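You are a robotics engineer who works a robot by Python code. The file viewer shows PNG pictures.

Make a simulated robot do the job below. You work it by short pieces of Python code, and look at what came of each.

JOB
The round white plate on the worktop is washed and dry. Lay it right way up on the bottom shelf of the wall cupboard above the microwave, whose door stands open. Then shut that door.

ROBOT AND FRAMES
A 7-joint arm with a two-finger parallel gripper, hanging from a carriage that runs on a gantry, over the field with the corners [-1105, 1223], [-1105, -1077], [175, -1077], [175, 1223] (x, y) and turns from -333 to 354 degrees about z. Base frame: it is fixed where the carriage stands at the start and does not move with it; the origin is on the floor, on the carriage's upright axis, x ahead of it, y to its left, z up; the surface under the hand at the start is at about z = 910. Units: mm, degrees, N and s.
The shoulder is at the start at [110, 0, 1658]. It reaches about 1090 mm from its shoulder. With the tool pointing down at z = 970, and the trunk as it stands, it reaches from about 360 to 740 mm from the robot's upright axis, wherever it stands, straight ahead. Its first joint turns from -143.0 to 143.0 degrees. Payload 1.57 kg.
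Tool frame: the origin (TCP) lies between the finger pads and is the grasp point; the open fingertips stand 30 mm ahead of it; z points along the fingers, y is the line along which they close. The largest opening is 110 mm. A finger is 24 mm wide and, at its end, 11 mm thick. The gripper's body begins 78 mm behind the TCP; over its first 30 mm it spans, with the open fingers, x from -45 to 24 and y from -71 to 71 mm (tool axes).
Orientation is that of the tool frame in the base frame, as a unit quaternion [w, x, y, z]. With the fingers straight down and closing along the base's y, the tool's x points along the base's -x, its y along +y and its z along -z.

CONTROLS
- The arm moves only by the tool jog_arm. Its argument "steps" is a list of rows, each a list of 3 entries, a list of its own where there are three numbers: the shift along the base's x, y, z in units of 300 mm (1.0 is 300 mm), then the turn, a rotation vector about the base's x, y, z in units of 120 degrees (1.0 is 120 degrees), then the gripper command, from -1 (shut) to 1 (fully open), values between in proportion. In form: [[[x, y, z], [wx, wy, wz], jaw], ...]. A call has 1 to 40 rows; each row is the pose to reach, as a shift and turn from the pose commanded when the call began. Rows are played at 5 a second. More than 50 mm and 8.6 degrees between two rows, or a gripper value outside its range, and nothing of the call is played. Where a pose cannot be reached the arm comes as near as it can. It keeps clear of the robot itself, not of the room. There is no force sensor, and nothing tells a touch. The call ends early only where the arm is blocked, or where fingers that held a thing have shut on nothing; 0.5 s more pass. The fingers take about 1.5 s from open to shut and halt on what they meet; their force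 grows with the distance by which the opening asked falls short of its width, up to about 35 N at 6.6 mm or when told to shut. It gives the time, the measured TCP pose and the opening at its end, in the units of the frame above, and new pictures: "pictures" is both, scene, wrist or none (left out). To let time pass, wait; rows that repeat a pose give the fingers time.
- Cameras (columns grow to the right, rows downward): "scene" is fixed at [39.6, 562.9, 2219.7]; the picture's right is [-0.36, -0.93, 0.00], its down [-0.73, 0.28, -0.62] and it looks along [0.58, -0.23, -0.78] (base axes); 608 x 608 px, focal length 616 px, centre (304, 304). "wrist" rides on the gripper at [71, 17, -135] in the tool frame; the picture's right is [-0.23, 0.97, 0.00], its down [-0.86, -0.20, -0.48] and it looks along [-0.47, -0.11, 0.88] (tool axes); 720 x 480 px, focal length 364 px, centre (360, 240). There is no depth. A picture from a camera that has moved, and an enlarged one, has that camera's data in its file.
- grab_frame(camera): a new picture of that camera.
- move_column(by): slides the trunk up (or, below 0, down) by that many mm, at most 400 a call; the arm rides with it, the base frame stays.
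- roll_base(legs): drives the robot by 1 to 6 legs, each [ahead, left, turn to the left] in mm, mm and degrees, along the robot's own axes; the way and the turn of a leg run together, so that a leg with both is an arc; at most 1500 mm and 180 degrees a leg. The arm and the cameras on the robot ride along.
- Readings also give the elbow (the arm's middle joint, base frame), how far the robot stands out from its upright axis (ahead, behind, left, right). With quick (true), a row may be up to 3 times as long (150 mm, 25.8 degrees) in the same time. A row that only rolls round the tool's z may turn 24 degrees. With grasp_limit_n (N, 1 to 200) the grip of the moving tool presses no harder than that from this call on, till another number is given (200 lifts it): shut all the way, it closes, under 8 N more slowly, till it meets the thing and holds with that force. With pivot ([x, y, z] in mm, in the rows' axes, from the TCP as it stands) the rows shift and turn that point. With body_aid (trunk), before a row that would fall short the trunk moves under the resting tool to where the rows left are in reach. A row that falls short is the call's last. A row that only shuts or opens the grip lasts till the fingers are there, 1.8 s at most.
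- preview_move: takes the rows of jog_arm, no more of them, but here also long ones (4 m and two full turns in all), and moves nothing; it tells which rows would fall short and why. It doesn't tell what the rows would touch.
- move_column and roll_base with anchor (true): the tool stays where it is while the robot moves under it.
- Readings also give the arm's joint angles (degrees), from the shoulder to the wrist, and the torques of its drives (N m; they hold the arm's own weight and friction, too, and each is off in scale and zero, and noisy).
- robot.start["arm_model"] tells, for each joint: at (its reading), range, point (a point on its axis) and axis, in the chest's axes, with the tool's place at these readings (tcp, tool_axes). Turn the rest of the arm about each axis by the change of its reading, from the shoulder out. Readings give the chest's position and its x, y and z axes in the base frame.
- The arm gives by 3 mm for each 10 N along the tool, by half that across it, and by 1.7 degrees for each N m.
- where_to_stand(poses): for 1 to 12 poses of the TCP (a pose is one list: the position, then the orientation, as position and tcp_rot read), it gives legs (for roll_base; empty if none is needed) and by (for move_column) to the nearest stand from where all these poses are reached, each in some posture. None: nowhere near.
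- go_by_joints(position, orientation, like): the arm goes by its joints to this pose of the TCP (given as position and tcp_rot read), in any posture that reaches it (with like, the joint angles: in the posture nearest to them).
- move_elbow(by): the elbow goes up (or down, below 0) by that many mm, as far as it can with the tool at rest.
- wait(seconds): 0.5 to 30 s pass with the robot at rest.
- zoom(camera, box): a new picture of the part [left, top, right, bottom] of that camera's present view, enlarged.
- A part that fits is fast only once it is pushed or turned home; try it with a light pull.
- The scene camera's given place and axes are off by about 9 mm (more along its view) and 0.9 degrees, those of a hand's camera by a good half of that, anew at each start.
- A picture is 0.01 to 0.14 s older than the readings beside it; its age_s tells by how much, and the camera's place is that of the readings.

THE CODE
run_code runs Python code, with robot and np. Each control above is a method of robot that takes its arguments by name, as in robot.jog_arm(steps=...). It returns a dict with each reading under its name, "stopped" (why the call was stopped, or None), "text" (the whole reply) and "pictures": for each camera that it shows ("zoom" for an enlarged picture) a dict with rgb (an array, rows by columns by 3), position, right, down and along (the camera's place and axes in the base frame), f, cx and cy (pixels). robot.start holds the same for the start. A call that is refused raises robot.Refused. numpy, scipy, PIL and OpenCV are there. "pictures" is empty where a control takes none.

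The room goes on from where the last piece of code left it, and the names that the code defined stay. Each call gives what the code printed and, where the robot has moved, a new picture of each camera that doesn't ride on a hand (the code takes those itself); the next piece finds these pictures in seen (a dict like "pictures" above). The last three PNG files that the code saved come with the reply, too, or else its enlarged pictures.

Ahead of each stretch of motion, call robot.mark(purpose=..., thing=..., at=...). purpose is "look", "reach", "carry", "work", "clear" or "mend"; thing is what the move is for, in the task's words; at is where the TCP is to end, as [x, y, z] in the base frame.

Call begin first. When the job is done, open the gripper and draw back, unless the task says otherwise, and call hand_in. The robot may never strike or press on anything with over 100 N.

Request:
begin()

```text
The code runs in /workdir/runs/start0.
time: 0.0
position: [699.5, -234.7, 1000.0]
tcp_rot: [-0.001, 0.0, 1.0, 0.0]
opening: 110.1
joint angles: [3.0, 26.7, 12.4, -3.6, 4.5, -22.2, -29.4]
joint torques: [-0.94, 17.35, 2.76, 2.97, 0.23, 0.21, -0.33]
elbow: [537.6, -147.6, 1390.5]
trunk travel left (down, up): [-511.0, 84.0]
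robot x, y, heading: [1.9, 3.5, -0.0]
stands out: [764.0, 140.0, 130.0, 307.0]
chest position: [0.2, -0.2, 1572.7]
chest axes: [[1.0, 0.0, 0.0], [0.0, 1.0, 0.0], [0.0, 0.0, 1.0]]
at 0 s; pictures: scene
```

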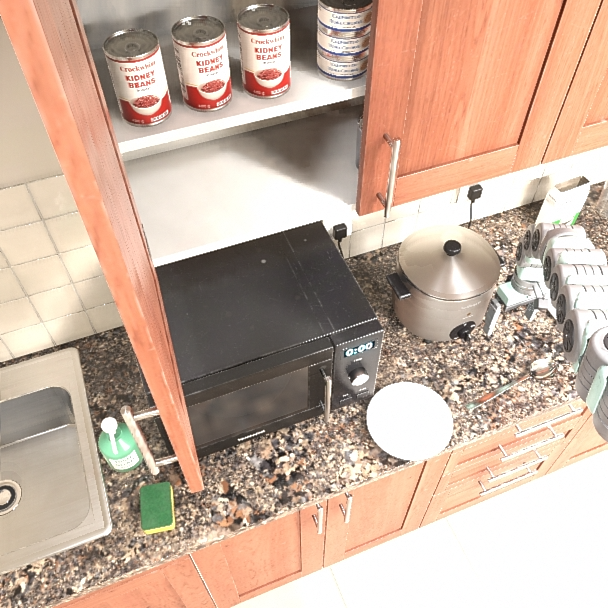

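```python
import json
from PIL import Image
s=robot.start
for k,v in s.items():
    if k!='pictures': print(k, v)
def save(p,name):
    Image.fromarray(p['rgb']).save(name)
sc=robot.grab_frame(camera='scene')['pictures']['scene']
wr=robot.grab_frame(camera='wrist')['pictures']['wrist']
print({k:v for k,v in sc.items() if k!='rgb'})
print({k:v for k,v in wr.items() if k!='rgb'})
Image.fromarray(sc['rgb']).resize((1216,1216),Image.LANCZOS).save('sc.png'); save(wr,'wr.png')
```

```text
stopped None
text time: 0.0
position: [699.5, -234.7, 1000.0]
tcp_rot: [-0.001, 0.0, 1.0, 0.0]
opening: 110.1
joint angles: [3.0, 26.7, 12.4, -3.6, 4.5, -22.2, -29.4]
joint torques: [-0.94, 17.35, 2.76, 2.97, 0.23, 0.21, -0.33]
elbow: [537.6, -147.6, 1390.5]
trunk travel left (down, up): [-511.0, 84.0]
robot x, y, heading: [1.9, 3.5, -0.0]
stands out: [764.0, 140.0, 130.0, 307.0]
chest position: [0.2, -0.2, 1572.7]
chest axes: [[1.0, 0.0, 0.0], [0.0, 1.0, 0.0], [0.0, 0.0, 1.0]]
time 0.0
position [699.5, -234.7, 1000.0]
tcp_rot [-0.001, 0.0, 1.0, 0.0]
opening 110.1
joint angles [3.0, 26.7, 12.4, -3.6, 4.5, -22.2, -29.4]
joint torques [-0.94, 17.35, 2.76, 2.97, 0.23, 0.21, -0.33]
elbow [537.6, -147.6, 1390.5]
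trunk travel left (down, up) [-511.0, 84.0]
robot x, y, heading [1.9, 3.5, -0.0]
stands out [764.0, 140.0, 130.0, 307.0]
chest position [0.2, -0.2, 1572.7]
chest axes [[1.0, 0.0, 0.0], [0.0, 1.0, 0.0], [0.0, 0.0, 1.0]]
arm_model {'at': [3.02, 26.7, 12.44, -3.61, 4.53, -22.21, -29.38], 'range': [[-141.0, 141.0], [-24.0, 37.0], [-36.0, 36.0], [-17.0, 37.0], [-164.0, 164.0], [-39.0, 39.0], [-172.0, 172.0]], 'point': [[110.0, 0.0, 85.0], [191.5, -4.3, -97.0], [317.4, -25.0, -119.2], [538.4, -145.7, -183.7], [590.5, -175.1, -209.6], [698.9, -236.1, -339.9], [698.9, -236.1, -399.9]], 'axis': [[0.0, 0.0, -1.0], [-0.1581, -2.9958, 0.0], [-0.3437, 0.0181, -1.9702], [-1.8472, -3.5361, 0.2897], [0.7999, -0.4504, -0.3967], [-1.472, -2.614, -0.0004], [0.0, 0.0002, -1.0]], 'slides': [False, False, False, False, False, False, False], 'tcp': [698.9, -236.1, -572.9], 'tool_axes': [[-1.0, 0.0, 0.0], [0.0, 1.0, 0.0002], [0.0, 0.0002, -1.0]]}
{'position': array([  39.6,  562.9, 2219.7]), 'right': array([-0.364 , -0.9314,  0.    ]), 'down': array([-0.7275,  0.2843, -0.6245]), 'along': array([ 0.5817, -0.2273, -0.781 ]), 'f': 616.4, 'cx': 304.0, 'cy': 304.0, 'age_s': 0.042}
{'position': array([ 628.6, -219.7, 1135.4]), 'right': array([2.276e-01, 9.737e-01, 6.000e-04]), 'down': array([ 0.8545, -0.2001,  0.4794]), 'along': array([ 0.4669, -0.1086, -0.8776]), 'f': 363.5, 'cx': 360.0, 'cy': 240.0, 'age_s': 0.019}
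at 0 s; pictures: sc.png, wr.png
```

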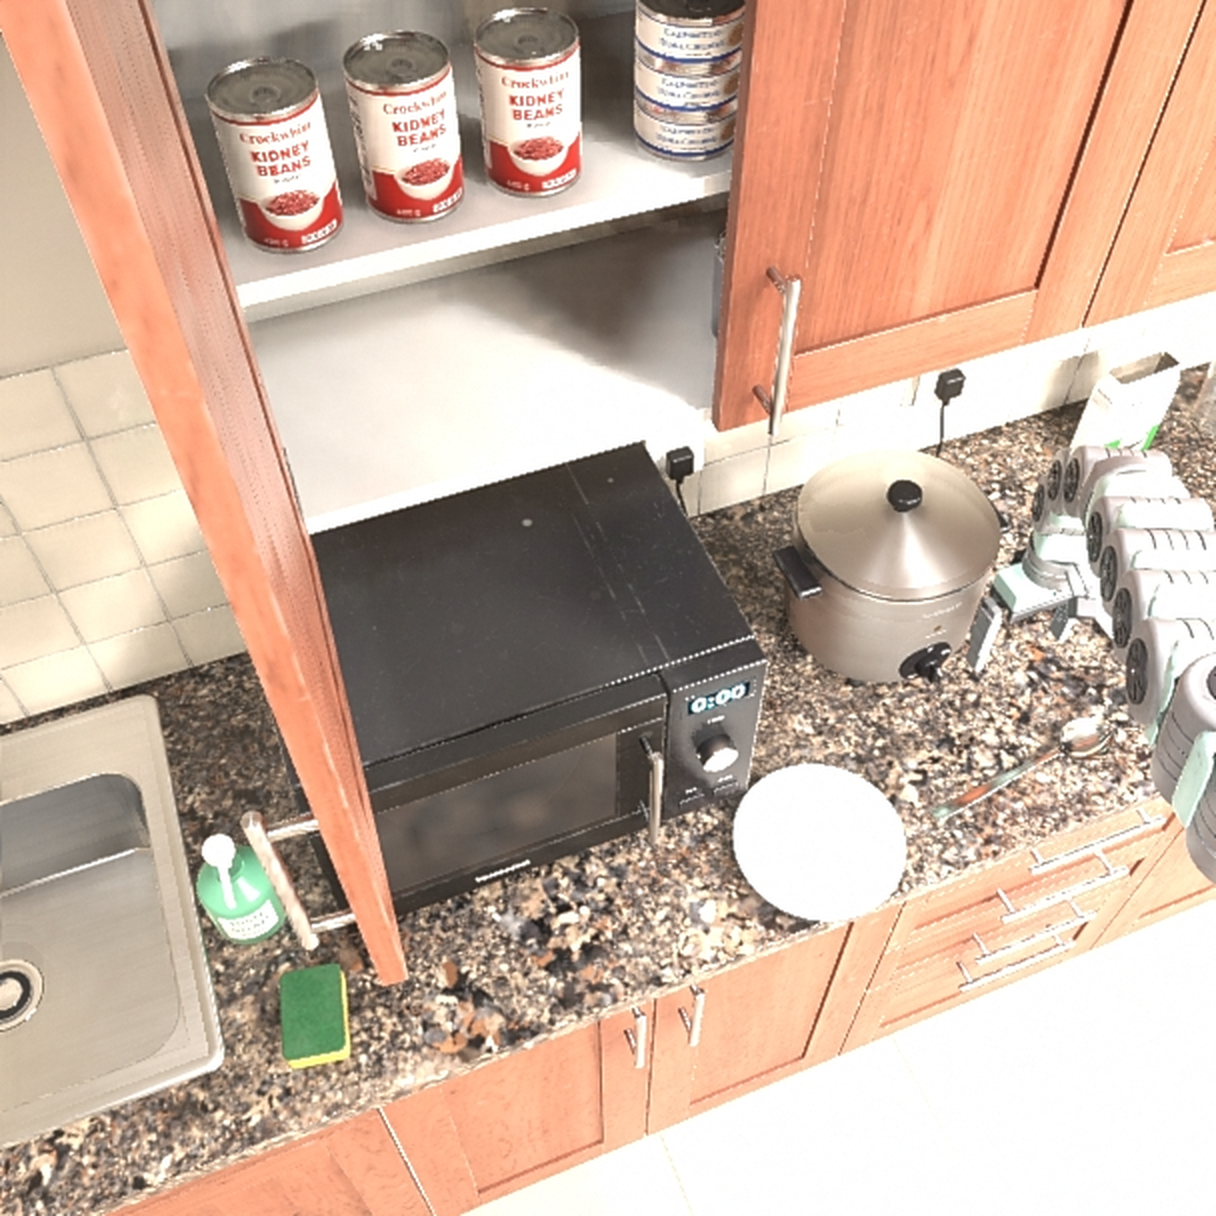

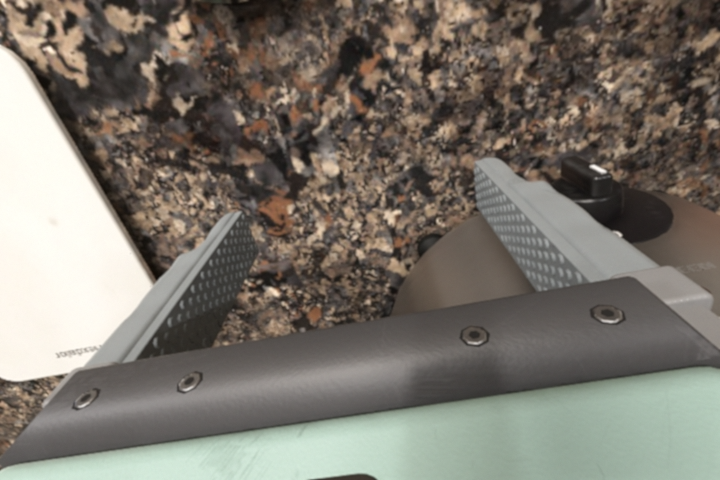

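```python
def ray(p,u,v):
    d=p['along']+p['right']*(u-p['cx'])/p['f']+p['down']*(v-p['cy'])/p['f']
    return np.array(p['position']),d/np.linalg.norm(d)
def hit(p,u,v,axis,val):
    o,d=ray(p,u,v); return o+d*(val-o[axis])/d[axis]
def proj(p,P):
    d=np.array(P,float)-p['position']; z=d@p['along']
    return np.stack([p['cx']+p['f']*(d@p['right'])/z,p['cy']+p['f']*(d@p['down'])/z],-1)
z1=robot.zoom(camera='scene',box=[350,360,470,480])['pictures']['zoom']
z2=robot.zoom(camera='scene',box=[90,80,410,300])['pictures']['zoom']
z3=robot.zoom(camera='scene',box=[90,370,230,510])['pictures']['zoom']
for i,z in enumerate([z1,z2,z3]):
    print(z['rgb'].shape,{k:v for k,v in z.items() if k!='rgb'}); save(z,f'z{i}.png')
for uv in [(367,421),(453,421),(409,382),(409,460)]:
    print(uv,hit(sc,*uv,2,930))
for uv in [(0,600),(190,552),(325,498),(580,398)]:
    print(uv,hit(sc,*uv,2,910))
```

```text
(608, 608, 3) {'position': array([  39.6,  562.9, 2219.7]), 'right': array([-0.364 , -0.9314,  0.    ]), 'down': array([-0.7275,  0.2843, -0.6245]), 'along': array([ 0.5817, -0.2273, -0.781 ]), 'f': 3123.1, 'cx': -233.1, 'cy': -283.7, 'age_s': 0.042}
(608, 608, 3) {'position': array([  39.6,  562.9, 2219.7]), 'right': array([-0.364 , -0.9314,  0.    ]), 'down': array([-0.7275,  0.2843, -0.6245]), 'along': array([ 0.5817, -0.2273, -0.781 ]), 'f': 1171.1, 'cx': 406.6, 'cy': 520.6, 'age_s': 0.042}
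(608, 608, 3) {'position': array([  39.6,  562.9, 2219.7]), 'right': array([-0.364 , -0.9314,  0.    ]), 'down': array([-0.7275,  0.2843, -0.6245]), 'along': array([ 0.5817, -0.2273, -0.781 ]), 'f': 2676.9, 'cx': 929.4, 'cy': -286.6, 'age_s': 0.042}
(367, 421) [622.28325056 177.89649316 930.        ]
(453, 421) [549.47063307  -8.41579235 930.        ]
(409, 382) [680.88631538  38.06332358 930.        ]
(409, 460) [500.48507141 131.63984051 930.        ]
(0, 600) [ 538.65598477 1009.4996082   910.        ]
(190, 552) [491.68889615 638.19113289 910.        ]
(325, 498) [495.57016094 335.7354798  910.        ]
(580, 398) [ 499.62424599 -335.39294517  910.        ]
at 0 s; pictures: z0.png, z1.png, z2.png
```

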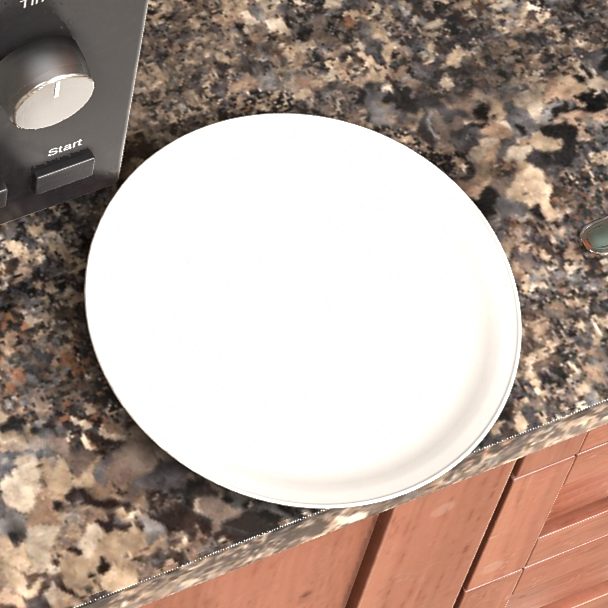

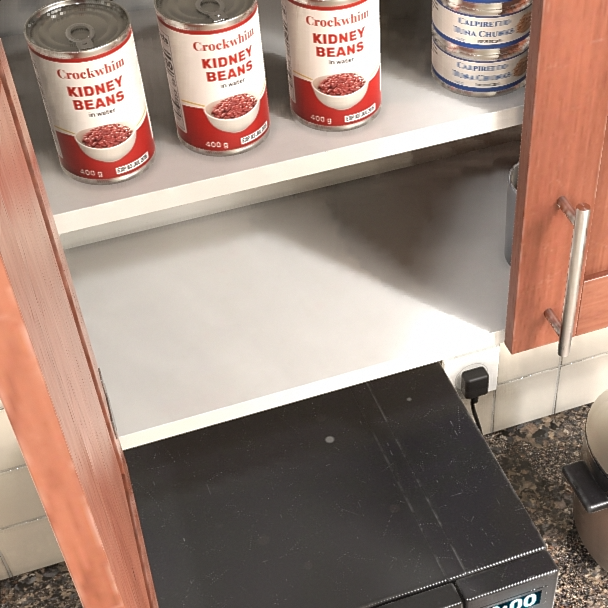

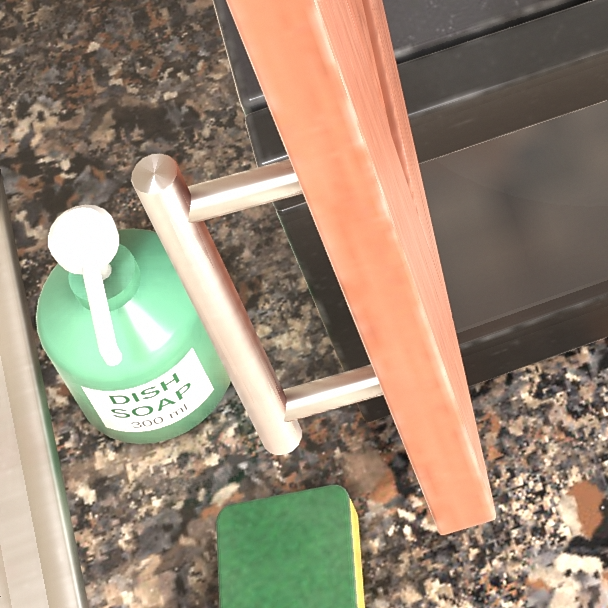

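```python
import cv2
from scipy.optimize import least_squares
from scipy.spatial.transform import Rotation as Rot, Slerp
g=z1['rgb'].astype(float)
m=((g.min(2)>185)&((g.max(2)-g.min(2))<35)).astype(np.uint8)
m=cv2.morphologyEx(m,cv2.MORPH_OPEN,np.ones((9,9),np.uint8))
cs,_=cv2.findContours(m,cv2.RETR_EXTERNAL,cv2.CHAIN_APPROX_NONE)
c=max(cs,key=cv2.contourArea)[:,0,:]
plate_px=c+0.5
for zz in (920,930,940):
    P=np.array([hit(z1,u,v,2,zz) for u,v in plate_px])
    r=least_squares(lambda q:np.hypot(P[:,0]-q[0],P[:,1]-q[1])-q[2],[590,85,100],loss='soft_l1')
    print(zz,r.x,np.std(r.fun))
for uv in [(75,607),(320,511),(480,451),(606,402)]: print('edge',hit(z1,*uv,2,910))
for uv in [(0,362),(122,326),(350,257),(600,183)]: print('wall',hit(sc,*uv,2,910))
e=np.clip((g-200)*255/55,0,255).astype(np.uint8)
Image.fromarray(e).resize((1000,1000)).save('a.png')
z4=robot.zoom(camera='scene',box=[405,415,460,470])['pictures']['zoom']; save(z4,'b.png')
z5=robot.zoom(camera='scene',box=[300,100,420,220])['pictures']['zoom']; save(z5,'c.png')
for X in (760,790,820):
    print('X',X)
    for n,uv in [('shelf front L',(120,437)),('shelf front R',(490,333)),('shelf under L',(123,449)),('up shelf L',(56,217)),('up shelf R',(522,104)),('up under L',(59,234))]:
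        print(n,hit(z2,*uv,0,X))
    print('door R bottom',hit(z2,512,353,0,X-20))
```

```text
920 [593.72598083  80.08081107 100.78959781] 0.8397749926120384
930 [589.46316549  83.79602405 100.01368497] 0.8332552164751196
940 [585.20034723  87.51123553  99.23777458] 0.8267360367709988
edge [501.57620282 237.76038659 910.        ]
edge [502.38248956 117.1298924  910.        ]
edge [501.77238371  36.30734816 910.        ]
edge [502.03818772 -29.27934627 910.        ]
wall [1120.04335684  966.53410312  910.        ]
wall [1120.9126191   657.22767353  910.        ]
wall [1128.9721018    -5.86188359  910.        ]
wall [1133.082432   -889.94950562  910.        ]
X 760
shelf front L [ 760.          543.30682347 1485.63827976]
shelf front R [ 760.          199.47077277 1490.03812135]
shelf under L [ 760.          543.60845673 1470.56606902]
up shelf L [ 760.          544.74114866 1712.46099099]
up shelf R [ 760.          186.67269392 1719.35528172]
up under L [ 760.          545.94597655 1698.21723836]
door R bottom [ 740.          185.58016555 1477.93254573]
X 790
shelf front L [ 790.          542.49089441 1455.06935748]
shelf front R [ 790.          184.33629634 1459.65242402]
shelf under L [ 790.          542.80508874 1439.36948666]
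up shelf L [ 790.          543.98494997 1691.3377674 ]
up shelf R [ 790.          171.0052603  1698.51916074]
up under L [ 790.          545.23995114 1676.50085461]
door R bottom [ 770.          169.41855071 1446.16066734]
X 820
shelf front L [ 820.          541.67496535 1424.5004352 ]
shelf front R [ 820.          169.20181992 1429.26672669]
shelf under L [ 820.          542.00172076 1408.17290431]
up shelf L [ 820.          543.22875127 1670.21454382]
up shelf R [ 820.          155.33782667 1677.68303977]
up under L [ 820.          544.53392574 1654.78447087]
door R bottom [ 800.          153.25693587 1414.38878894]
at 0 s; pictures: a.png, b.png, c.png
```

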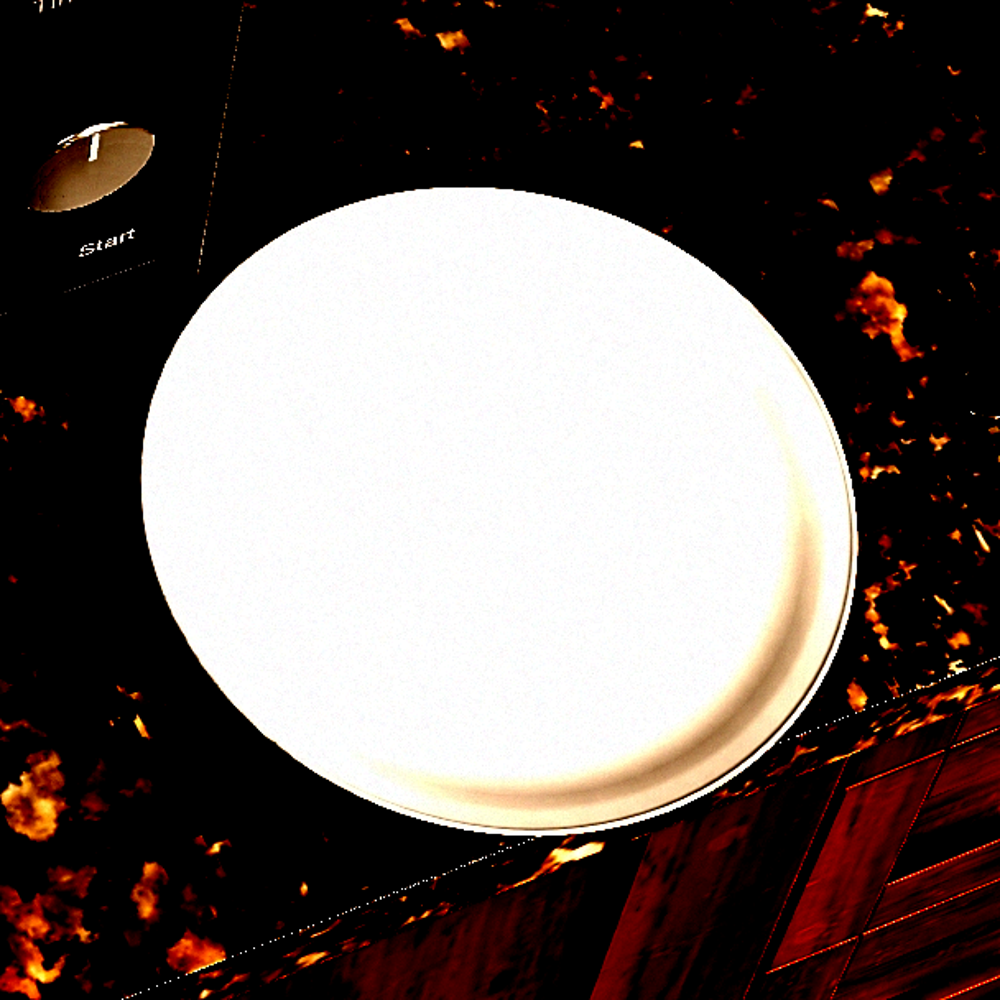

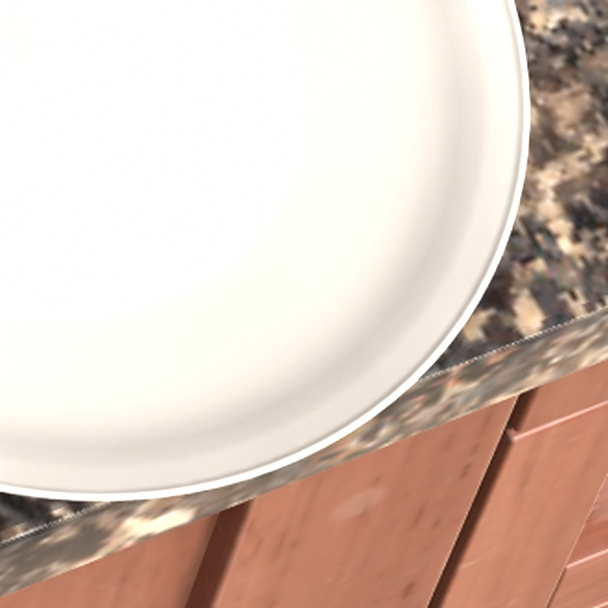

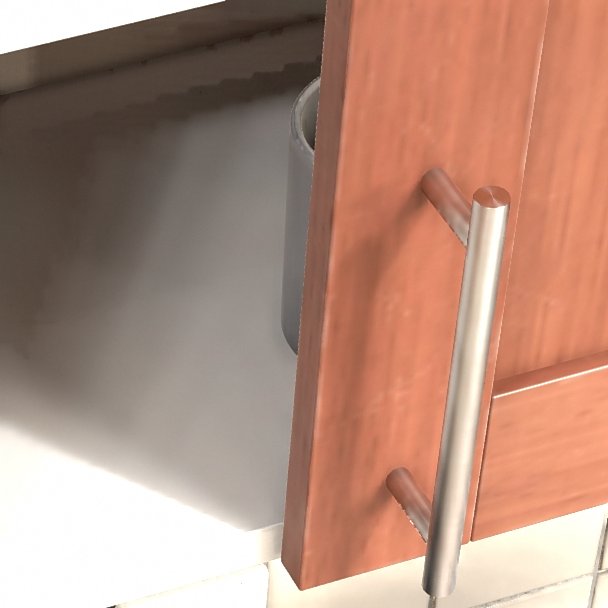

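```python
for X in (1105,1120):
    print(X,hit(z5,0,97,0,X),hit(z5,322,22,0,X),hit(z2,65,249,0,X),hit(z2,250,205,0,X))
for Z in (1400,1420,1440):
    print(Z,'door corner',hit(z3,440,535,2,Z),hit(z3,495,519,2,Z),'right door',hit(z5,302,590,2,Z),hit(z5,282,563,2,Z))
# microwave
print('mw base',hit(z1,118,186,2,920),hit(sc,200,457,2,920))
for X in (700,720): print('mw top',hit(sc,383,330,0,X))
print('spoon',hit(sc,467,408,2,912),hit(sc,555,364,2,915))
print('cooker base', hit(sc,440,340,2,915), 'knob', hit(sc,452,247,2,1130))
def Rside(pitch,yaw=0,camleft=True):
    p=np.radians(pitch)
    z=np.array([np.cos(p),0,-np.sin(p)]); x=np.array([0,1.,0])*(1 if camleft else -1)
    y=np.cross(z,x)
    return Rot.from_euler('z',yaw,degrees=True)*Rot.from_matrix(np.stack([x,y,z],1))
def q(R): 
    a=R.as_quat(); return [float(a[3]),float(a[0]),float(a[1]),float(a[2])]
def RQ(w): return Rot.from_quat([w[1],w[2],w[3],w[0]])
for cl in (True,False):
    R=Rside(20,0,cl)
    for nm,poses in [('grasp',[[420,84,960]+q(R),[495,84,928]+q(R)]),('place',[[560,360,1480]+q(R),[850,360,1460]+q(R)]),('all',[[420,84,960]+q(R),[495,84,928]+q(R),[560,360,1480]+q(R),[850,360,1460]+q(R)])]:
        r=robot.where_to_stand(poses=poses); print(cl,nm,r['text'])
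```

```text
1105 [1105.          155.85004975 1431.22558682] [1105.            5.31063999 1431.43284609] [1105.          536.09330657 1428.46165235] [1105.          331.66449618 1429.82615853]
1120 [1120.          150.11910433 1420.12448282] [1120.           -2.53978276 1420.33466015] [1120.          535.71588926 1417.32163432] [1120.          328.40888086 1418.70535167]
1400 door corner [ 397.7278068   588.38388794 1400.        ] [ 396.45911659  570.8553361  1400.        ] right door [ 811.82454903  146.48552398 1400.        ] [ 828.18125085  147.39725849 1400.        ]
1420 door corner [ 388.9897854   587.76210221 1420.        ] [ 387.75205019  570.6612325  1420.        ] right door [ 792.98291065  156.64569175 1420.        ] [ 808.94052252  157.5351807  1420.        ]
1440 door corner [ 380.25176401  587.14031649 1440.        ] [ 379.04498378  570.4671289  1440.        ] right door [ 774.14127227  166.80585952 1440.        ] [ 789.69979418  167.6731029  1440.        ]
mw base [680.39634798 133.21666321 920.        ] [681.85830645 563.47619081 920.        ]
mw top [ 700.          124.67840196 1162.58588849]
mw top [ 720.          111.40700286 1130.57153018]
spoon [574.70806623 -65.05365469 912.        ] [ 601.69761215 -334.3382783   915.        ]
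cooker base [ 772.01148003 -101.35569847  915.        ] knob [ 885.70912716 -156.11663862 1130.        ]
True grasp legs: []
by: 0.0
True place legs: []
by: 0.0
True all legs: []
by: 0.0
False grasp legs: []
by: 0.0
False place legs: []
by: 0.0
False all legs: []
by: 0.0
at 0 s; pictures: scene
```

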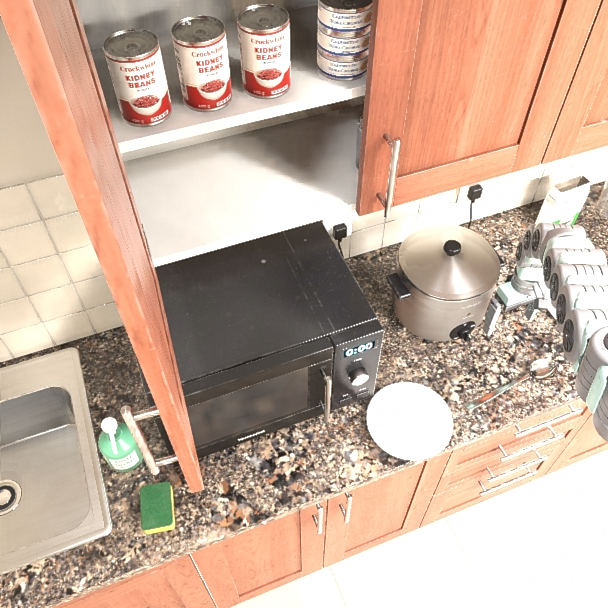

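```python
am=s['arm_model']
AT=np.array(am['at']);RG=np.array(am['range']);PT=np.array(am['point']);AX=np.array(am['axis'])
def fk(qj,chest=(0.2,-0.2,1572.7),head=0):
    R=Rot.from_euler('z',head,degrees=True).as_matrix();t=np.array(chest,float);pts=[]
    for i in range(7):
        pts.append(R@PT[i]+t)
        Ri=Rot.from_rotvec(AX[i]*np.radians(qj[i]-AT[i])).as_matrix()
        t=t+R@(PT[i]-Ri@PT[i]);R=R@Ri
    return R@np.array(am['tcp'])+t,Rot.from_matrix(R@np.array(am['tool_axes']).T),np.array(pts)
def ik(P,R,q0,chest=(0.2,-0.2,1572.7),head=0,w=3):
    mid=RG.mean(1);half=(RG[:,1]-RG[:,0])/2
    def f(x):
        p,r,_=fk(x,chest,head)
        return np.r_[p-P,(r*R.inv()).as_rotvec()*400,w*((x-mid)/half)**3,0.01*(x-q0)]
    r=least_squares(f,np.clip(q0,RG[:,0]+.1,RG[:,1]-.1),bounds=(RG[:,0],RG[:,1]))
    return r.x,np.linalg.norm(r.fun[:6])
np.set_printoptions(precision=1,suppress=True,linewidth=160)
for cl in (True,False):
  for ch in [(0,0,1573),(-150,0,1573),(-300,0,1573),(-300,150,1573),(-300,150,1400)]:
    print(cl,ch)
    q0=AT.copy()
    for P in [(400,84,980),(495,84,928),(480,200,1250),(560,350,1480),(850,350,1445)]:
        q0,e=ik(np.array(P),Rside(20,0,cl),q0,ch); print('  ',P,q0,round(e,1),fk(q0,ch)[2][3])
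cur=s
def rows_to(wps,cur,step=45,ang=8,jaw0=None):
    # wps: list of (pos,Rot,jaw)
    P0=np.array(cur['position']);R0=RQ(cur['tcp_rot']);rows=[]
    Pa,Ra,ja=P0,R0,(jaw0 if jaw0 is not None else wps[0][2])
    for P,R,j in wps:
        P=np.array(P,float);dr=(R*Ra.inv()).as_rotvec()
        n=max(1,int(np.ceil(max(np.linalg.norm(P-Pa)/step,np.degrees(np.linalg.norm(dr))/ang))))
        for k in range(1,n+1):
            t=k/n;p=Pa+(P-Pa)*t;r=Rot.from_rotvec(dr*t)*Ra
            rows.append([((p-P0)/300).tolist(),(np.degrees((r*R0.inv()).as_rotvec())/120).tolist(),float(ja+(j-ja)*t)])
        Pa,Ra,ja=P,R,j
    return rows
for cl in (True,False):
    rows=rows_to([((400,84,980),Rside(20,0,cl),0)],cur)
    print(cl,len(rows),robot.preview_move(steps=rows)['text'])
```

```text
True (0, 0, 1573)
   (400, 84, 980) [ 141.     2.     7.5  -17.    67.6  -14.7 -157.1] 57.0 [ -15.9    2.8 1096.9]
   (495, 84, 928) [ 141.    -1.2    1.4  -16.6   93.3  -12.6 -172. ] 3.5 [  67.1   -0.6 1091. ]
   (480, 200, 1250) [ 141.    -5.3   17.   -17.    57.9  -18.4 -172. ] 192.1 [  38.2  146.4 1152.8]
   (560, 350, 1480) [ 141.   -24.    15.7   -3.4   85.   -25.4 -172. ] 203.6 [ 217.3  278.3 1391.3]
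   (850, 350, 1445) [ 141.   -24.     0.1   -3.2   88.2  -11.6 -172. ] 175.1 [ 329.2  197.3 1379.6]
True (-150, 0, 1573)
   (400, 84, 980) [-141.    -0.2   24.8  -17.   164.    -5.7   46.2] 114.1 [  51.2  197.9 1180. ]
   (495, 84, 928) [-76.8  12.1  24.   -9.8  28.5  13.6 120.1] 0.0 [ 215.8  186.5 1217.9]
   (480, 200, 1250) [-72.1  34.   36.  -17.    8.8  16.1  73.1] 107.4 [ 297.   196.7 1495.8]
   (560, 350, 1480) [-13.6  23.6 -21.6  16.2 121.9  25.9 -64.5] 0.0 [ 284.5  246.4 1349. ]
   (850, 350, 1445) [-31.1  32.3   5.3  -3.  126.4   7.6 -33. ] 47.7 [ 389.9  187.4 1496.8]
True (-300, 0, 1573)
   (400, 84, 980) [ 33.7   1.1 -19.1  15.7  39.7  -5.2   4.6] 0.0 [ -45.7   78.7 1142.8]
   (495, 84, 928) [ 5.  11.7 -5.7  7.2 37.4  2.6 44.6] 0.0 [  93.9   12.4 1149.2]
   (480, 200, 1250) [  8.1  11.1 -23.4  16.1 123.6  12.  -72. ] 0.0 [  61.7  140.5 1207.2]
   (560, 350, 1480) [-11.3  28.7 -13.9   6.3 133.5  18.7 -46.1] 0.0 [ 217.6  189.9 1427.7]
   (850, 350, 1445) [-26.2  31.8   5.3  -3.1 130.8   4.6 -38. ] 178.6 [ 254.9  149.8 1487.5]
True (-300, 150, 1573)
   (400, 84, 980) [-45.1  15.8  27.9 -17.  164.  -26.7 -55.2] 30.5 [ 159.6  178.  1271.9]
   (495, 84, 928) [ -8.1  17.9   9.9 -12.1 164.  -21.7 -75. ] 23.9 [ 188.   100.5 1236.3]
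   (480, 200, 1250) [-54.5  31.7  36.  -17.  162.8 -15.6 -88.5] 99.6 [ 191.1  236.6 1469.8]
   (560, 350, 1480) [-73.7  33.2  36.    0.4 164.    8.6 -83.3] 32.0 [ 141.5  356.9 1486.3]
   (850, 350, 1445) [-17.5  31.9   4.8  -3.8 144.5   3.  -53.3] 133.0 [ 271.7  235.4 1489.6]
True (-300, 150, 1400)
   (400, 84, 980) [-59.5  15.7  36.  -17.  164.  -26.  -47.8] 99.3 [ 144.8  205.9 1143.1]
   (495, 84, 928) [-45.6  23.5  36.  -17.  147.4 -21.8 -64.4] 6.5 [ 184.9  161.2 1210.3]
   (480, 200, 1250) [-61.3  37.   36.   -4.  164.    6.3 -96.6] 156.3 [ 175.1  275.5 1354.9]
   (560, 350, 1480) [-55.5  35.7  23.6   6.1 164.   18.5 -89.4] 0.1 [ 193.3  347.7 1368.8]
   (850, 350, 1445) [-17.1  36.    3.9  -4.4 153.2   5.3 -64. ] 157.6 [ 259.7  236.8 1399.2]
False (0, 0, 1573)
   (400, 84, 980) [  51.8    6.8  -16.7  -17.   -19.7   32.2 -136.6] 31.7 [ 321.3  -61.4 1144.1]
   (495, 84, 928) [  58.6    8.   -19.9  -13.8  -17.4   24.8 -134.6] 0.1 [ 340.2  -85.5 1167.2]
   (480, 200, 1250) [  69.1   -0.2  -36.   -17.     0.5   30.8 -172. ] 84.4 [ 346.3   31.9 1267.6]
   (560, 350, 1480) [  60.8  -24.   -36.     0.3  -67.1   16.9 -172. ] 160.0 [ 252.   221.8 1434.8]
   (850, 350, 1445) [  87.8  -24.   -36.     0.6  -74.1    4.5 -172. ] 161.3 [ 337.2  133.2 1434.8]
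False (-150, 0, 1573)
   (400, 84, 980) [-95.3  12.1  27.  -17.   27.2  18.  -43.9] 0.1 [ 161.1  248.5 1235.3]
   (495, 84, 928) [-74.7  12.6  23.6 -10.   27.1  14.1 -60.6] 0.0 [ 222.   185.9 1219.8]
   (480, 200, 1250) [ -72.1   34.    36.   -17.     8.8   16.1 -106.9] 107.4 [ 297.   196.7 1495.8]
   (560, 350, 1480) [  11.8   37.   -36.    -4.9  120.2   18.5 -172. ] 82.3 [ 286.8  168.7 1527.9]
   (850, 350, 1445) [ -28.8   35.4    4.8   -8.1   86.4    5.7 -172. ] 72.7 [ 388.1  170.3 1559.2]
False (-300, 0, 1573)
   (400, 84, 980) [-63.   17.7  24.9 -11.2  10.   14.7 -64.8] 0.0 [ 136.7  174.  1279.3]
   (495, 84, 928) [-38.4  15.4  14.4  -1.1  23.    7.  -87.4] 0.0 [ 148.2   90.8 1212.4]
   (480, 200, 1250) [ -55.4   37.    30.9  -17.     3.3   12.6 -111.5] 6.6 [ 193.7  130.1 1543.1]
   (560, 350, 1480) [  -8.5   37.   -15.5   -8.9  105.1   11.2 -172. ] 44.8 [ 205.6  179.5 1578.7]
   (850, 350, 1445) [ -25.3   33.3    5.7   -5.4   85.4    3.1 -172. ] 193.7 [ 256.1  138.5 1518.2]
False (-300, 150, 1573)
   (400, 84, 980) [-49.3  15.5  25.7 -10.   -6.5  16.7 -53. ] 0.0 [ 153.7  217.9 1258.8]
   (495, 84, 928) [-27.2  13.1  15.2   2.   -5.8   5.8 -60.5] 0.0 [ 129.6  151.3 1187.5]
   (480, 200, 1250) [-45.2  37.   34.9 -17.  -23.8  12.3 -97.3] 27.7 [ 199.5  177.9 1531.3]
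   (560, 350, 1480) [  27.7   37.   -31.6   -6.3  111.1    9.5 -172. ] 73.9 [ 193.8  193.4 1541.1]
   (850, 350, 1445) [ -16.3   33.8    5.8   -5.8   82.4    0.9 -172. ] 152.0 [ 271.1  216.3 1527.4]
False (-300, 150, 1400)
   (400, 84, 980) [-40.8  29.2  36.  -17.  -38.4  18.3 -74.1] 28.6 [ 198.8  141.7 1269.5]
   (495, 84, 928) [-38.4  25.9  28.4 -12.1 -31.   13.9 -62. ] 0.1 [ 220.4  181.  1221.7]
   (480, 200, 1250) [ -64.3   37.    36.    -6.5 -107.6   -0.7   -3.4] 137.5 [ 168.2  293.9 1354.9]
   (560, 350, 1480) [ -60.6   30.5   32.5    9.9 -164.    18.6   79. ] 102.8 [ 183.7  307.4 1284.4]
   (850, 350, 1445) [ -18.9   36.8    5.2   -7.2 -164.     0.9   73.1] 176.3 [ 254.9  238.7 1413.1]
True 14 every row is in reach
False 14 every row is in reach
at 0 s; pictures: scene
```

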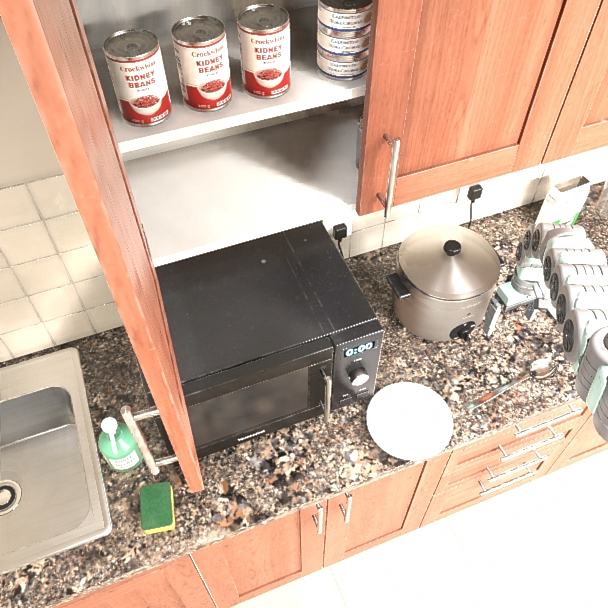

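```python
def track(wps,q0,chest,head=0,verbose=True):
    qj=np.array(q0,float);Pa,Ra,_=fk(qj,chest,head);out=[]
    sc_=np.linalg.norm(AX,axis=1);mid=RG.mean(1);half=(RG[:,1]-RG[:,0])/2
    for P,R,*_ in wps:
        P=np.array(P,float);dr=(R*Ra.inv()).as_rotvec()
        n=max(1,int(np.ceil(max(np.linalg.norm(P-Pa)/30,np.degrees(np.linalg.norm(dr))/6))))
        for k in range(1,n+1):
            t=k/n;p=Pa+(P-Pa)*t;r=Rot.from_rotvec(dr*t)*Ra;qp=qj.copy()
            def f(x):
                pp,rr,_=fk(x,chest,head)
                return np.r_[pp-p,(rr*r.inv()).as_rotvec()*400,1.0*((x-mid)/half)**4,0.03*(x-qp)*sc_]
            res=least_squares(f,np.clip(qj,RG[:,0]+.01,RG[:,1]-.01),bounds=(RG[:,0],RG[:,1]),max_nfev=30);qj=res.x
            out.append((p,qj,fk(qj,chest,head)[2]))
        Pa,Ra=P,R
        if verbose: print('  ',P,qj,'err %.1f'%np.linalg.norm(res.fun[:6]),'elb',out[-1][2][3],'wr',out[-1][2][5])
    return out
for cl in (True,False):
    W=[((560,-150,1050),Rside(60,0,cl),0)][:0]+[((400,84,980),Rside(20,0,cl),0),((495,84,928),Rside(20,0,cl),0),((450,100,1050),Rside(20,0,cl),0),((480,170,1270),Rside(20,10,cl),0),((570,270,1490),Rside(20,15,cl),0),((860,330,1490),Rside(20,15,cl),0),((860,330,1445),Rside(20,15,cl),0),((650,280,1480),Rside(20,15,cl),0)]
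    r=robot.preview_move(steps=rows_to(W,cur,step=150,ang=25));print(cl,r)
    track(W,AT,(0,0,1573))
```

```text
True {'stopped': None, 'text': 'would fall short: row 8, 9, 10, 11, 12, 13, 14, 15, 16 (row 8: joint 3 at its end (1 is at the shoulder); short by 93.0 mm and 5.0 degrees; another posture of the arm reaches the last pose; with body_aid the robot looks for a place from which the rows are in reach)', 'would fall short': 'row 8, 9, 10, 11, 12, 13, 14, 15, 16 (row 8: joint 3 at its end (1 is at the shoulder); short by 93.0 mm and 5.0 degrees; another posture of the arm reaches the last pose; with body_aid the robot looks for a place from which the rows are in reach)', 'pictures': {}}
   [400.  84. 980.] [ 141.     2.     7.5  -17.    67.6  -14.7 -157.1] err 57.0 elb [ -15.8    2.8 1096.9] wr [180.8 102.  997.7]
   [495.  84. 928.] [ 141.    -1.2    1.4  -16.6   93.3  -12.6 -172. ] err 3.5 elb [  67.1   -0.7 1091. ] wr [ 275.8   84.2 1004. ]
   [ 450.  100. 1050.] [ 141.    -1.1    7.   -17.    75.2  -15.1 -167.6] err 98.7 elb [  35.    37.5 1098.2] wr [ 241.1  141.4 1027.2]
   [ 480.  170. 1270.] [ 141.    -5.5   12.   -17.    62.5  -14.7 -172. ] err 229.8 elb [  70.6  122.1 1133.3] wr [ 277.5  246.2 1124.2]
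   [ 570.  270. 1490.] [  59.   -24.   -36.     0.9  105.1  -12.9 -172. ] err 221.6 elb [ 245.   226.1 1434.8] wr [ 452.2  345.5 1401.2]
   [ 860.  330. 1490.] [141.  -24.   -9.   -7.2  -8.4   8.9 -75.4] err 113.4 elb [ 371.1  126.3 1383.5] wr [ 560.1  224.7 1497.3]
   [ 860.  330. 1445.] [141.  -24.   -8.9  -5.7 -10.4   7.4 -73.2] err 95.6 elb [ 370.9  127.  1383.5] wr [ 569.7  230.1 1473.8]
   [ 650.  280. 1480.] [105.1 -20.4 -28.9 -14.6   3.7  20.9 -67.2] err 0.0 elb [ 350.7  104.3 1368.8] wr [ 438.5  223.3 1559.7]
False {'stopped': None, 'text': 'would fall short: row 8, 9, 10, 11, 12, 13, 14, 15, 16 (row 8: joint 4 at its end (1 is at the shoulder); short by 49.0 mm and 2.0 degrees; another posture of the arm reaches the last pose; with body_aid the robot looks for a place from which the rows are in reach)', 'would fall short': 'row 8, 9, 10, 11, 12, 13, 14, 15, 16 (row 8: joint 4 at its end (1 is at the shoulder); short by 49.0 mm and 2.0 degrees; another posture of the arm reaches the last pose; with body_aid the robot looks for a place from which the rows are in reach)', 'pictures': {}}
   [400.  84. 980.] [-102.4    9.2   14.3  -17.    60.1   20.1  -44.2] err 79.5 elb [ 196.4  249.5 1149.3] wr [205.   81.6 975.9]
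   [495.  84. 928.] [-121.1    6.7   20.9  -16.1   55.4   12.4  -36.5] err 0.0 elb [ 182.4  241.  1165.5] wr [ 276.    84.  1007.6]
   [ 450.  100. 1050.] [-141.     5.2   26.6  -17.    49.1    6.1  -27.5] err 101.6 elb [ 145.5  256.2 1196.2] wr [ 306.8  130.  1068.2]
   [ 480.  170. 1270.] [-141.     1.3   36.   -17.    -4.2   10.3   12.6] err 183.0 elb [ 218.3  247.  1266.1] wr [ 418.6  113.3 1248.1]
   [ 570.  270. 1490.] [-141.   -24.    36.   -15.4  -17.4   26.7   84.7] err 141.0 elb [ 370.4  123.9 1434.8] wr [ 458.1  123.2 1659.9]
   [ 860.  330. 1490.] [-141.   -24.    33.8   -3.5  -37.9    8.   112.4] err 96.9 elb [ 379.9  107.3 1429.1] wr [ 569.   225.8 1521.5]
   [ 860.  330. 1445.] [-141.   -24.    33.    -2.1  -42.4    6.6  117.8] err 84.6 elb [ 383.1  101.  1427. ] wr [ 577.2  228.2 1493.8]
   [ 650.  280. 1480.] [-141.   -23.5   36.    -9.3  -25.4   17.9   94.9] err 91.8 elb [ 369.6  124.6 1429.7] wr [ 523.7  189.9 1603.8]
at 0 s; pictures: scene
```

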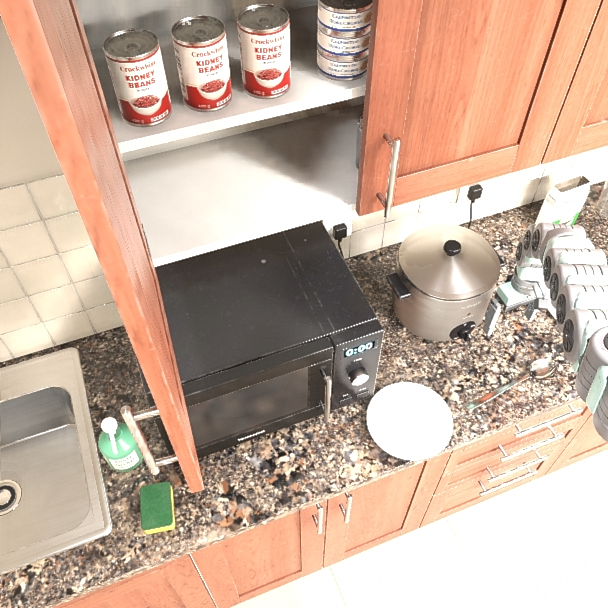

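```python
def _r(ax,a):
    a=np.radians(a);c,s_=np.cos(a),np.sin(a)
    if ax=='x':return np.array([[1,0,0],[0,c,-s_],[0,s_,c]])
    if ax=='y':return np.array([[c,0,s_],[0,1,0],[-s_,0,c]])
    return np.array([[c,-s_,0],[s_,c,0],[0,0,1]])
def fk0(qj,chest,head):
    R=_r('z',head);t=np.array(chest,float)+R@np.array([110,0,85.]);pts=[t]
    seq=[('z',-qj[0],85)]+[('y',-qj[1],65.1)]*3+[('x',-qj[2],65.1)]*2+[('y',-qj[3],65.1)]*4+[('z',-qj[4],59.2)]+[('y',-qj[5],65.1)]*2+[('y',-qj[5],60),('z',-qj[6],173)]
    for ax,a,L in seq:
        R=R@_r(ax,a);t=t-R[:,2]*L;pts.append(t)
    return t,R,np.array(pts)
t,R,pts=fk0(AT,(0,0,0),0);print(t,R.round(3)*100);print(pts)
RT=R.T@np.array(am['tool_axes']).T;print(RT*100)
def fk(qj,chest=(0.2,-0.2,1572.7),head=0):
    t,R,pts=fk0(qj,chest,head);return t,Rot.from_matrix(R@RT),pts
def track(wps,q0,chest,head=0,verbose=True):
    qj=np.array(q0,float);Pa,Ra,_=fk(qj,chest,head);out=[]
    sc_=np.linalg.norm(AX,axis=1);mid=RG.mean(1);half=(RG[:,1]-RG[:,0])/2
    for P,R,*_ in wps:
        P=np.array(P,float);dr=(R*Ra.inv()).as_rotvec();me=0
        n=max(1,int(np.ceil(max(np.linalg.norm(P-Pa)/40,np.degrees(np.linalg.norm(dr))/8))))
        for k in range(1,n+1):
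            t=k/n;p=Pa+(P-Pa)*t;r=Rot.from_rotvec(dr*t)*Ra;qp=qj.copy()
            def f(x):
                pp,rr,_=fk(x,chest,head)
                return np.r_[pp-p,(rr*r.inv()).as_rotvec()*400,1.0*((x-mid)/half)**4,0.05*(x-qp)*sc_]
            res=least_squares(f,np.clip(qj,RG[:,0]+.01,RG[:,1]-.01),bounds=(RG[:,0],RG[:,1]),max_nfev=20);qj=res.x
            out.append((p,qj,fk(qj,chest,head)[2]));me=max(me,np.linalg.norm(res.fun[:6]))
        Pa,Ra=P,R
        if verbose: print('  ',P,qj,'err %.1f'%me,'elb',out[-1][2][9],'wr',out[-1][2][13])
    return out
for cl in (True,False):
  for ch in [(-300,100,1573),(-220,200,1573),(-300,250,1573)]:
    W=[((380,84,960),Rside(20,0,cl),0),((495,84,928),Rside(20,0,cl),0),((480,100,1050),Rside(20,0,cl),0),((480,170,1270),Rside(20,0,cl),0),((590,300,1490),Rside(20,0,cl),0),((850,330,1490),Rside(20,0,cl),0),((850,330,1445),Rside(20,0,cl),0)]
    print(cl,ch);track(W,AT,ch)
```

```text
[ 698.7 -235.9 -572.7] [[100.  -0.  -0.]
 [  0. 100.  -0.]
 [  0.   0. 100.]]
[[ 110.     0.    85. ]
 [ 110.     0.     0. ]
 [ 139.2   -1.5  -58.2]
 [ 191.4   -4.3  -97. ]
 [ 255.4   -7.7 -108.2]
 [ 317.2  -25.  -119.1]
 [ 373.9  -55.4 -129.2]
 [ 429.7  -85.7 -143.4]
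 [ 484.5 -115.8 -161.6]
 [ 538.1 -145.6 -183.6]
 [ 590.2 -174.9 -209.4]
 [ 637.5 -201.5 -232.9]
 [ 677.2 -223.9 -279.4]
 [ 698.7 -235.9 -339.7]
 [ 698.7 -235.9 -399.7]
 [ 698.7 -235.9 -572.7]]
[[-100.    0.   -0.]
 [   0.  100.    0.]
 [   0.    0. -100.]]
True (-300, 100, 1573)
   [380.  84. 960.] [-58.7  19.2  31.8 -17.  164.  -22.1 -56.7] err 49.9 elb [ 108.4  141.8 1253.6] wr [ 199.2   51.  1049.1]
   [495.  84. 928.] [-20.   21.6  14.2 -13.7 164.  -19.4 -72.7] err 34.3 elb [ 168.2   93.9 1243.2] wr [ 276.    55.1 1027.2]
   [ 480.  100. 1050.] [-55.6  25.8  36.  -17.  157.4 -19.1 -70.9] err 22.0 elb [ 150.4  155.2 1329.4] wr [ 267.1  100.5 1121.2]
   [ 480.  170. 1270.] [ -50.1   37.    36.   -17.   164.   -12.6 -103.2] err 130.3 elb [ 202.8  180.8 1470.9] wr [ 374.5  199.3 1289.8]
   [ 590.  300. 1490.] [-77.1  33.   36.    3.7 164.   13.1 -83.6] err 132.7 elb [ 150.8  315.5 1548. ] wr [ 398.5  321.4 1581.1]
   [ 850.  330. 1490.] [-15.5  33.7  -0.5  -1.8 146.6   8.2 -54.1] err 116.1 elb [ 272.6  233.2 1556.9] wr [ 518.8  289.9 1550.8]
   [ 850.  330. 1445.] [-15.5  32.6  -0.5  -1.9 142.8   7.4 -49.8] err 115.3 elb [ 273.6  233.4 1531.6] wr [ 519.6  290.  1513.7]
True (-220, 200, 1573)
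   [380.  84. 960.] [-42.6  15.3  27.3 -17.  164.  -28.3 -55.6] err 63.1 elb [ 148.9  151.5 1202.9] wr [ 197.5   40.6 1003.2]
   [495.  84. 928.] [-31.8  18.5  22.7 -14.8 164.  -23.4 -64.2] err 34.1 elb [ 196.8  166.9 1218.7] wr [ 276.    84.  1007.7]
   [ 480.  100. 1050.] [-61.1  18.1  36.  -17.  164.  -23.6 -53.4] err 51.2 elb [ 180.5  209.3 1263.9] wr [ 274.9   95.6 1075.1]
   [ 480.  170. 1270.] [-32.8  33.9  36.  -17.  128.4 -16.  -75.9] err 206.4 elb [ 277.8  152.9 1427.7] wr [ 431.9  130.5 1235. ]
   [ 590.  300. 1490.] [-73.4  33.7  36.    6.4 164.   18.6 -89.2] err 211.7 elb [ 239.1  388.7 1574.1] wr [ 475.7  367.4 1635.3]
   [ 850.  330. 1490.] [-10.4  34.2  -0.2  -1.7 157.8   9.  -66.3] err 99.1 elb [ 362.1  289.2 1568.6] wr [ 611.8  325.4 1565.6]
   [ 850.  330. 1445.] [-10.2  32.9  -0.4  -1.7 154.3   7.9 -62.4] err 18.1 elb [ 363.9  289.3 1538.8] wr [ 613.5  325.8 1522.4]
True (-300, 250, 1573)
   [380.  84. 960.] [-35.9  19.1  30.6 -17.  152.  -25.8 -61.2] err 0.1 elb [ 103.   180.6 1248.1] wr [ 161.1   84.  1039.7]
   [495.  84. 928.] [ -0.4  17.2  10.6  -6.1 152.6 -15.7 -63.5] err 0.1 elb [ 129.3  147.8 1197.3] wr [ 276.    84.1 1007.8]
   [ 480.  100. 1050.] [-35.6  25.3  36.  -15.5 135.1 -20.1 -62.2] err 0.1 elb [ 151.6  180.5 1332. ] wr [ 261.1  100.  1129.6]
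   [ 480.  170. 1270.] [-24.6  37.   36.  -17.  115.5 -13.  -72.8] err 128.4 elb [ 199.3  153.7 1470.9] wr [ 369.9  130.5 1289.6]
   [ 590.  300. 1490.] [-32.   18.2  29.9  21.7  29.6 -25.6 106.7] err 142.5 elb [ 185.2  242.5 1433.8] wr [ 371.   300.  1569.7]
   [ 850.  330. 1490.] [ -5.6  33.8  -0.2  -1.8 -13.2  -7.3 104.1] err 89.3 elb [ 288.8  298.3 1559.4] wr [ 541.   318.7 1553.9]
   [ 850.  330. 1445.] [ -5.6  32.7  -0.2  -1.8 -15.3  -6.3 106.3] err 88.4 elb [ 289.9  298.4 1533. ] wr [ 541.9  318.7 1515.4]
False (-300, 100, 1573)
   [380.  84. 960.] [-100.8   10.2   28.7  -17.    25.2   16.9  -36.4] err 31.9 elb [  12.1  206.3 1185.6] wr [ 165.2   84.4 1035. ]
   [495.  84. 928.] [-47.4  11.9  19.9  -3.2  12.7  10.7 -64. ] err 0.1 elb [  91.4  128.8 1172.6] wr [ 276.    84.  1007.8]
   [ 480.  100. 1050.] [-111.5    6.4   36.   -14.1    7.9   10.3  -17. ] err 0.2 elb [  53.   193.7 1235.6] wr [ 261.1  100.  1129.5]
   [ 480.  170. 1270.] [-141.    -4.6   36.   -17.   -27.2   10.3   47.7] err 102.0 elb [  93.7  191.6 1287.9] wr [ 339.1  135.8 1288.8]
   [ 590.  300. 1490.] [-141.   -24.    36.    -9.5  -36.7   17.1  107.9] err 112.5 elb [ 199.6  137.5 1469.5] wr [ 423.1  209.1 1545.4]
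   [ 850.  330. 1490.] [-141.   -24.    35.4   -6.4  -50.5   12.   123.1] err 221.4 elb [ 202.7  140.3 1448.7] wr [ 434.   224.5 1496. ]
   [ 850.  330. 1445.] [-141.   -24.    34.9   -5.2  -53.5   11.1  127.8] err 217.4 elb [ 204.8  138.1 1439.6] wr [ 438.4  225.4 1470. ]
False (-220, 200, 1573)
   [380.  84. 960.] [-87.1   7.3  21.5 -17.   32.   22.6 -33.3] err 59.3 elb [  67.3  225.6 1138.8] wr [184.3  71.8 994.7]
   [495.  84. 928.] [-73.8   7.   25.9 -10.   18.2  16.2 -39.4] err 18.5 elb [ 120.4  197.2 1163.4] wr [ 276.    84.  1007.7]
   [ 480.  100. 1050.] [-93.1   9.4  36.  -17.    2.9  19.  -27.1] err 35.7 elb [ 137.9  239.  1232.7] wr [ 285.4   92.7 1102.9]
   [ 480.  170. 1270.] [-130.2   -2.4   36.   -17.   -10.8   10.8   26.1] err 169.3 elb [ 169.   256.6 1271.3] wr [ 401.8  163.5 1253.4]
   [ 590.  300. 1490.] [-141.   -24.    36.   -14.5  -33.1   25.1   96.4] err 169.0 elb [ 273.7  222.9 1499.5] wr [ 477.   254.9 1618.9]
   [ 850.  330. 1490.] [-141.   -24.    33.7   -8.2  -42.5   14.2  113.6] err 120.1 elb [ 289.4  221.6 1455.4] wr [ 522.3  284.1 1518.2]
   [ 850.  330. 1445.] [-141.   -24.    33.1   -6.7  -45.1   12.8  118.2] err 114.7 elb [ 292.1  219.2 1444.3] wr [ 529.3  286.  1487.5]
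False (-300, 250, 1573)
   [380.  84. 960.] [-46.4  16.5  31.4 -16.  -19.6  25.  -53. ] err 20.7 elb [  89.5  202.8 1233.2] wr [ 161.1   84.  1039.7]
   [495.  84. 928.] [ -3.3  16.3  11.7  -4.9 -27.   15.1 -60.4] err 0.2 elb [ 122.6  152.  1191.1] wr [ 276.    84.  1007.8]
   [ 480.  100. 1050.] [-35.7  25.3  36.  -15.5 -44.9  20.1 -62.1] err 0.2 elb [ 151.5  180.7 1331.7] wr [ 261.1  100.  1129.5]
   [ 480.  170. 1270.] [-24.6  37.   36.  -17.  -64.5  13.  -72.8] err 128.3 elb [ 199.3  153.6 1470.9] wr [ 369.9  130.4 1289.6]
   [ 590.  300. 1490.] [ -32.8   18.1   30.5   21.6 -149.7   25.4  106.8] err 142.5 elb [ 184.1  242.5 1434.8] wr [ 371.   300.  1569.7]
   [ 850.  330. 1490.] [ -10.6   34.8    5.3   -3.9 -164.     4.9   72.2] err 99.3 elb [ 288.3  284.3 1566. ] wr [ 541.   290.9 1543.1]
   [ 850.  330. 1445.] [ -10.9   33.6    5.3   -3.7 -164.     4.1   72.7] err 97.5 elb [ 289.5  287.7 1539.5] wr [ 541.3  294.7 1506.3]
at 0 s; pictures: none, as the robot has not moved
```

```python
def ik(P,R,q0,chest,head=0,w=1):
    mid=RG.mean(1);half=(RG[:,1]-RG[:,0])/2
    def f(x):
        p,r,_=fk(x,chest,head)
        return np.r_[p-P,(r*R.inv()).as_rotvec()*400,w*((x-mid)/half)**4,0.01*(x-q0)]
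    r=least_squares(f,np.clip(q0,RG[:,0]+.1,RG[:,1]-.1),bounds=(RG[:,0],RG[:,1]))
    return r.x,np.linalg.norm(r.fun[:6])
qS=np.array([0,10,0,22,0,-16,-90.])
for dz in (-150,-200,-300,-400,-480):
    print('dz',dz)
    for dx in (700,750,800,850,900,950,1000,1050):
        qq,e=ik(np.array([dx,0,dz]),Rside(20,0,False),qS,(0,0,0))
        if e<1: print('  ',dx,qq,'low',fk(qq,(0,0,0))[2][:,2].min().round())
```

```text
dz -150
   750 [  1.6  10.5  12.8  35.6  21.5 -33.2 -70. ] low -305.0
   800 [ -0.5  12.1   2.8  32.2   4.1 -31.6 -86.4] low -304.0
   850 [ -0.6  14.2   1.1  28.5   1.5 -28.9 -88.9] low -285.0
   900 [ -0.5  16.5   0.6  24.5   0.8 -25.9 -89.6] low -261.0
   950 [ -0.3  19.2   0.3  19.9   0.3 -22.5 -89.9] low -231.0
   1000 [  0.1  22.6  -0.1  14.3  -0.1 -18.4 -90. ] low -189.0
   1050 [  0.4  27.8  -0.3   5.6  -0.3 -12.  -89.8] low -150.0
dz -200
   750 [  0.1   7.7   1.6  35.1   2.3 -31.2 -87.5] low -341.0
   800 [ -0.3  10.    1.3  31.7   1.7 -28.9 -88.3] low -326.0
   850 [ -0.5  12.3   0.9  28.1   1.1 -26.4 -89. ] low -307.0
   900 [ -0.5  14.8   0.6  24.1   0.7 -23.6 -89.5] low -283.0
   950 [ -0.3  17.7   0.3  19.5   0.3 -20.4 -89.9] low -252.0
   1000 [  0.   21.2  -0.   13.9  -0.  -16.4 -90. ] low -210.0
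   1050 [  0.4  26.8  -0.3   4.8  -0.3  -9.8 -89.7] low -200.0
dz -300
   700 [  0.1   1.4   0.8  35.9   0.8 -25.9 -88.7] low -390.0
   750 [ -0.2   4.    1.1  32.9   1.  -24.5 -88.4] low -380.0
   800 [ -0.5   6.7   1.   29.6   0.9 -22.8 -88.7] low -366.0
   850 [ -0.6   9.4   0.8  26.    0.7 -20.8 -89.1] low -347.0
   900 [ -0.6  12.3   0.6  22.    0.6 -18.3 -89.5] low -323.0
   950 [ -0.4  15.6   0.3  17.3   0.3 -15.3 -89.9] low -300.0
   1000 [  0.1  19.6  -0.1  11.2  -0.1 -11.2 -90. ] low -300.0
dz -400
   700 [ -0.3  -0.9   1.   32.    0.3 -18.4 -88.2] low -413.0
   750 [ -0.5   2.    0.9  29.2   0.4 -17.6 -88.4] low -406.0
   800 [ -0.7   4.9   0.8  26.    0.4 -16.2 -88.7] low -400.0
   850 [ -0.8   7.9   0.7  22.4   0.5 -14.5 -89. ] low -400.0
   900 [ -0.7  11.2   0.6  18.2   0.5 -12.2 -89.5] low -400.0
   950 [ -0.2  15.    0.2  13.    0.2  -9.  -90. ] low -400.0
   1000 [  0.4  20.7  -0.3   4.4  -0.9  -3.3 -89.4] low -400.0
dz -480
   700 [ -0.6  -1.4   0.7  28.   -0.2 -12.6 -88.3] low -480.0
   750 [ -0.7   1.6   0.7  25.2  -0.1 -11.9 -88.4] low -480.0
   800 [ -0.8   4.6   0.7  22.    0.  -10.7 -88.6] low -480.0
   850 [ -0.9   7.9   0.7  18.3   0.2  -8.9 -88.9] low -480.0
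   900 [ -0.7  11.6   0.5  13.6   0.4  -6.3 -89.5] low -480.0
   950 [  0.4  16.6  -0.3   6.6  -0.8  -2.  -89.5] low -480.0
at 0 s; pictures: none, as the robot has not moved
```

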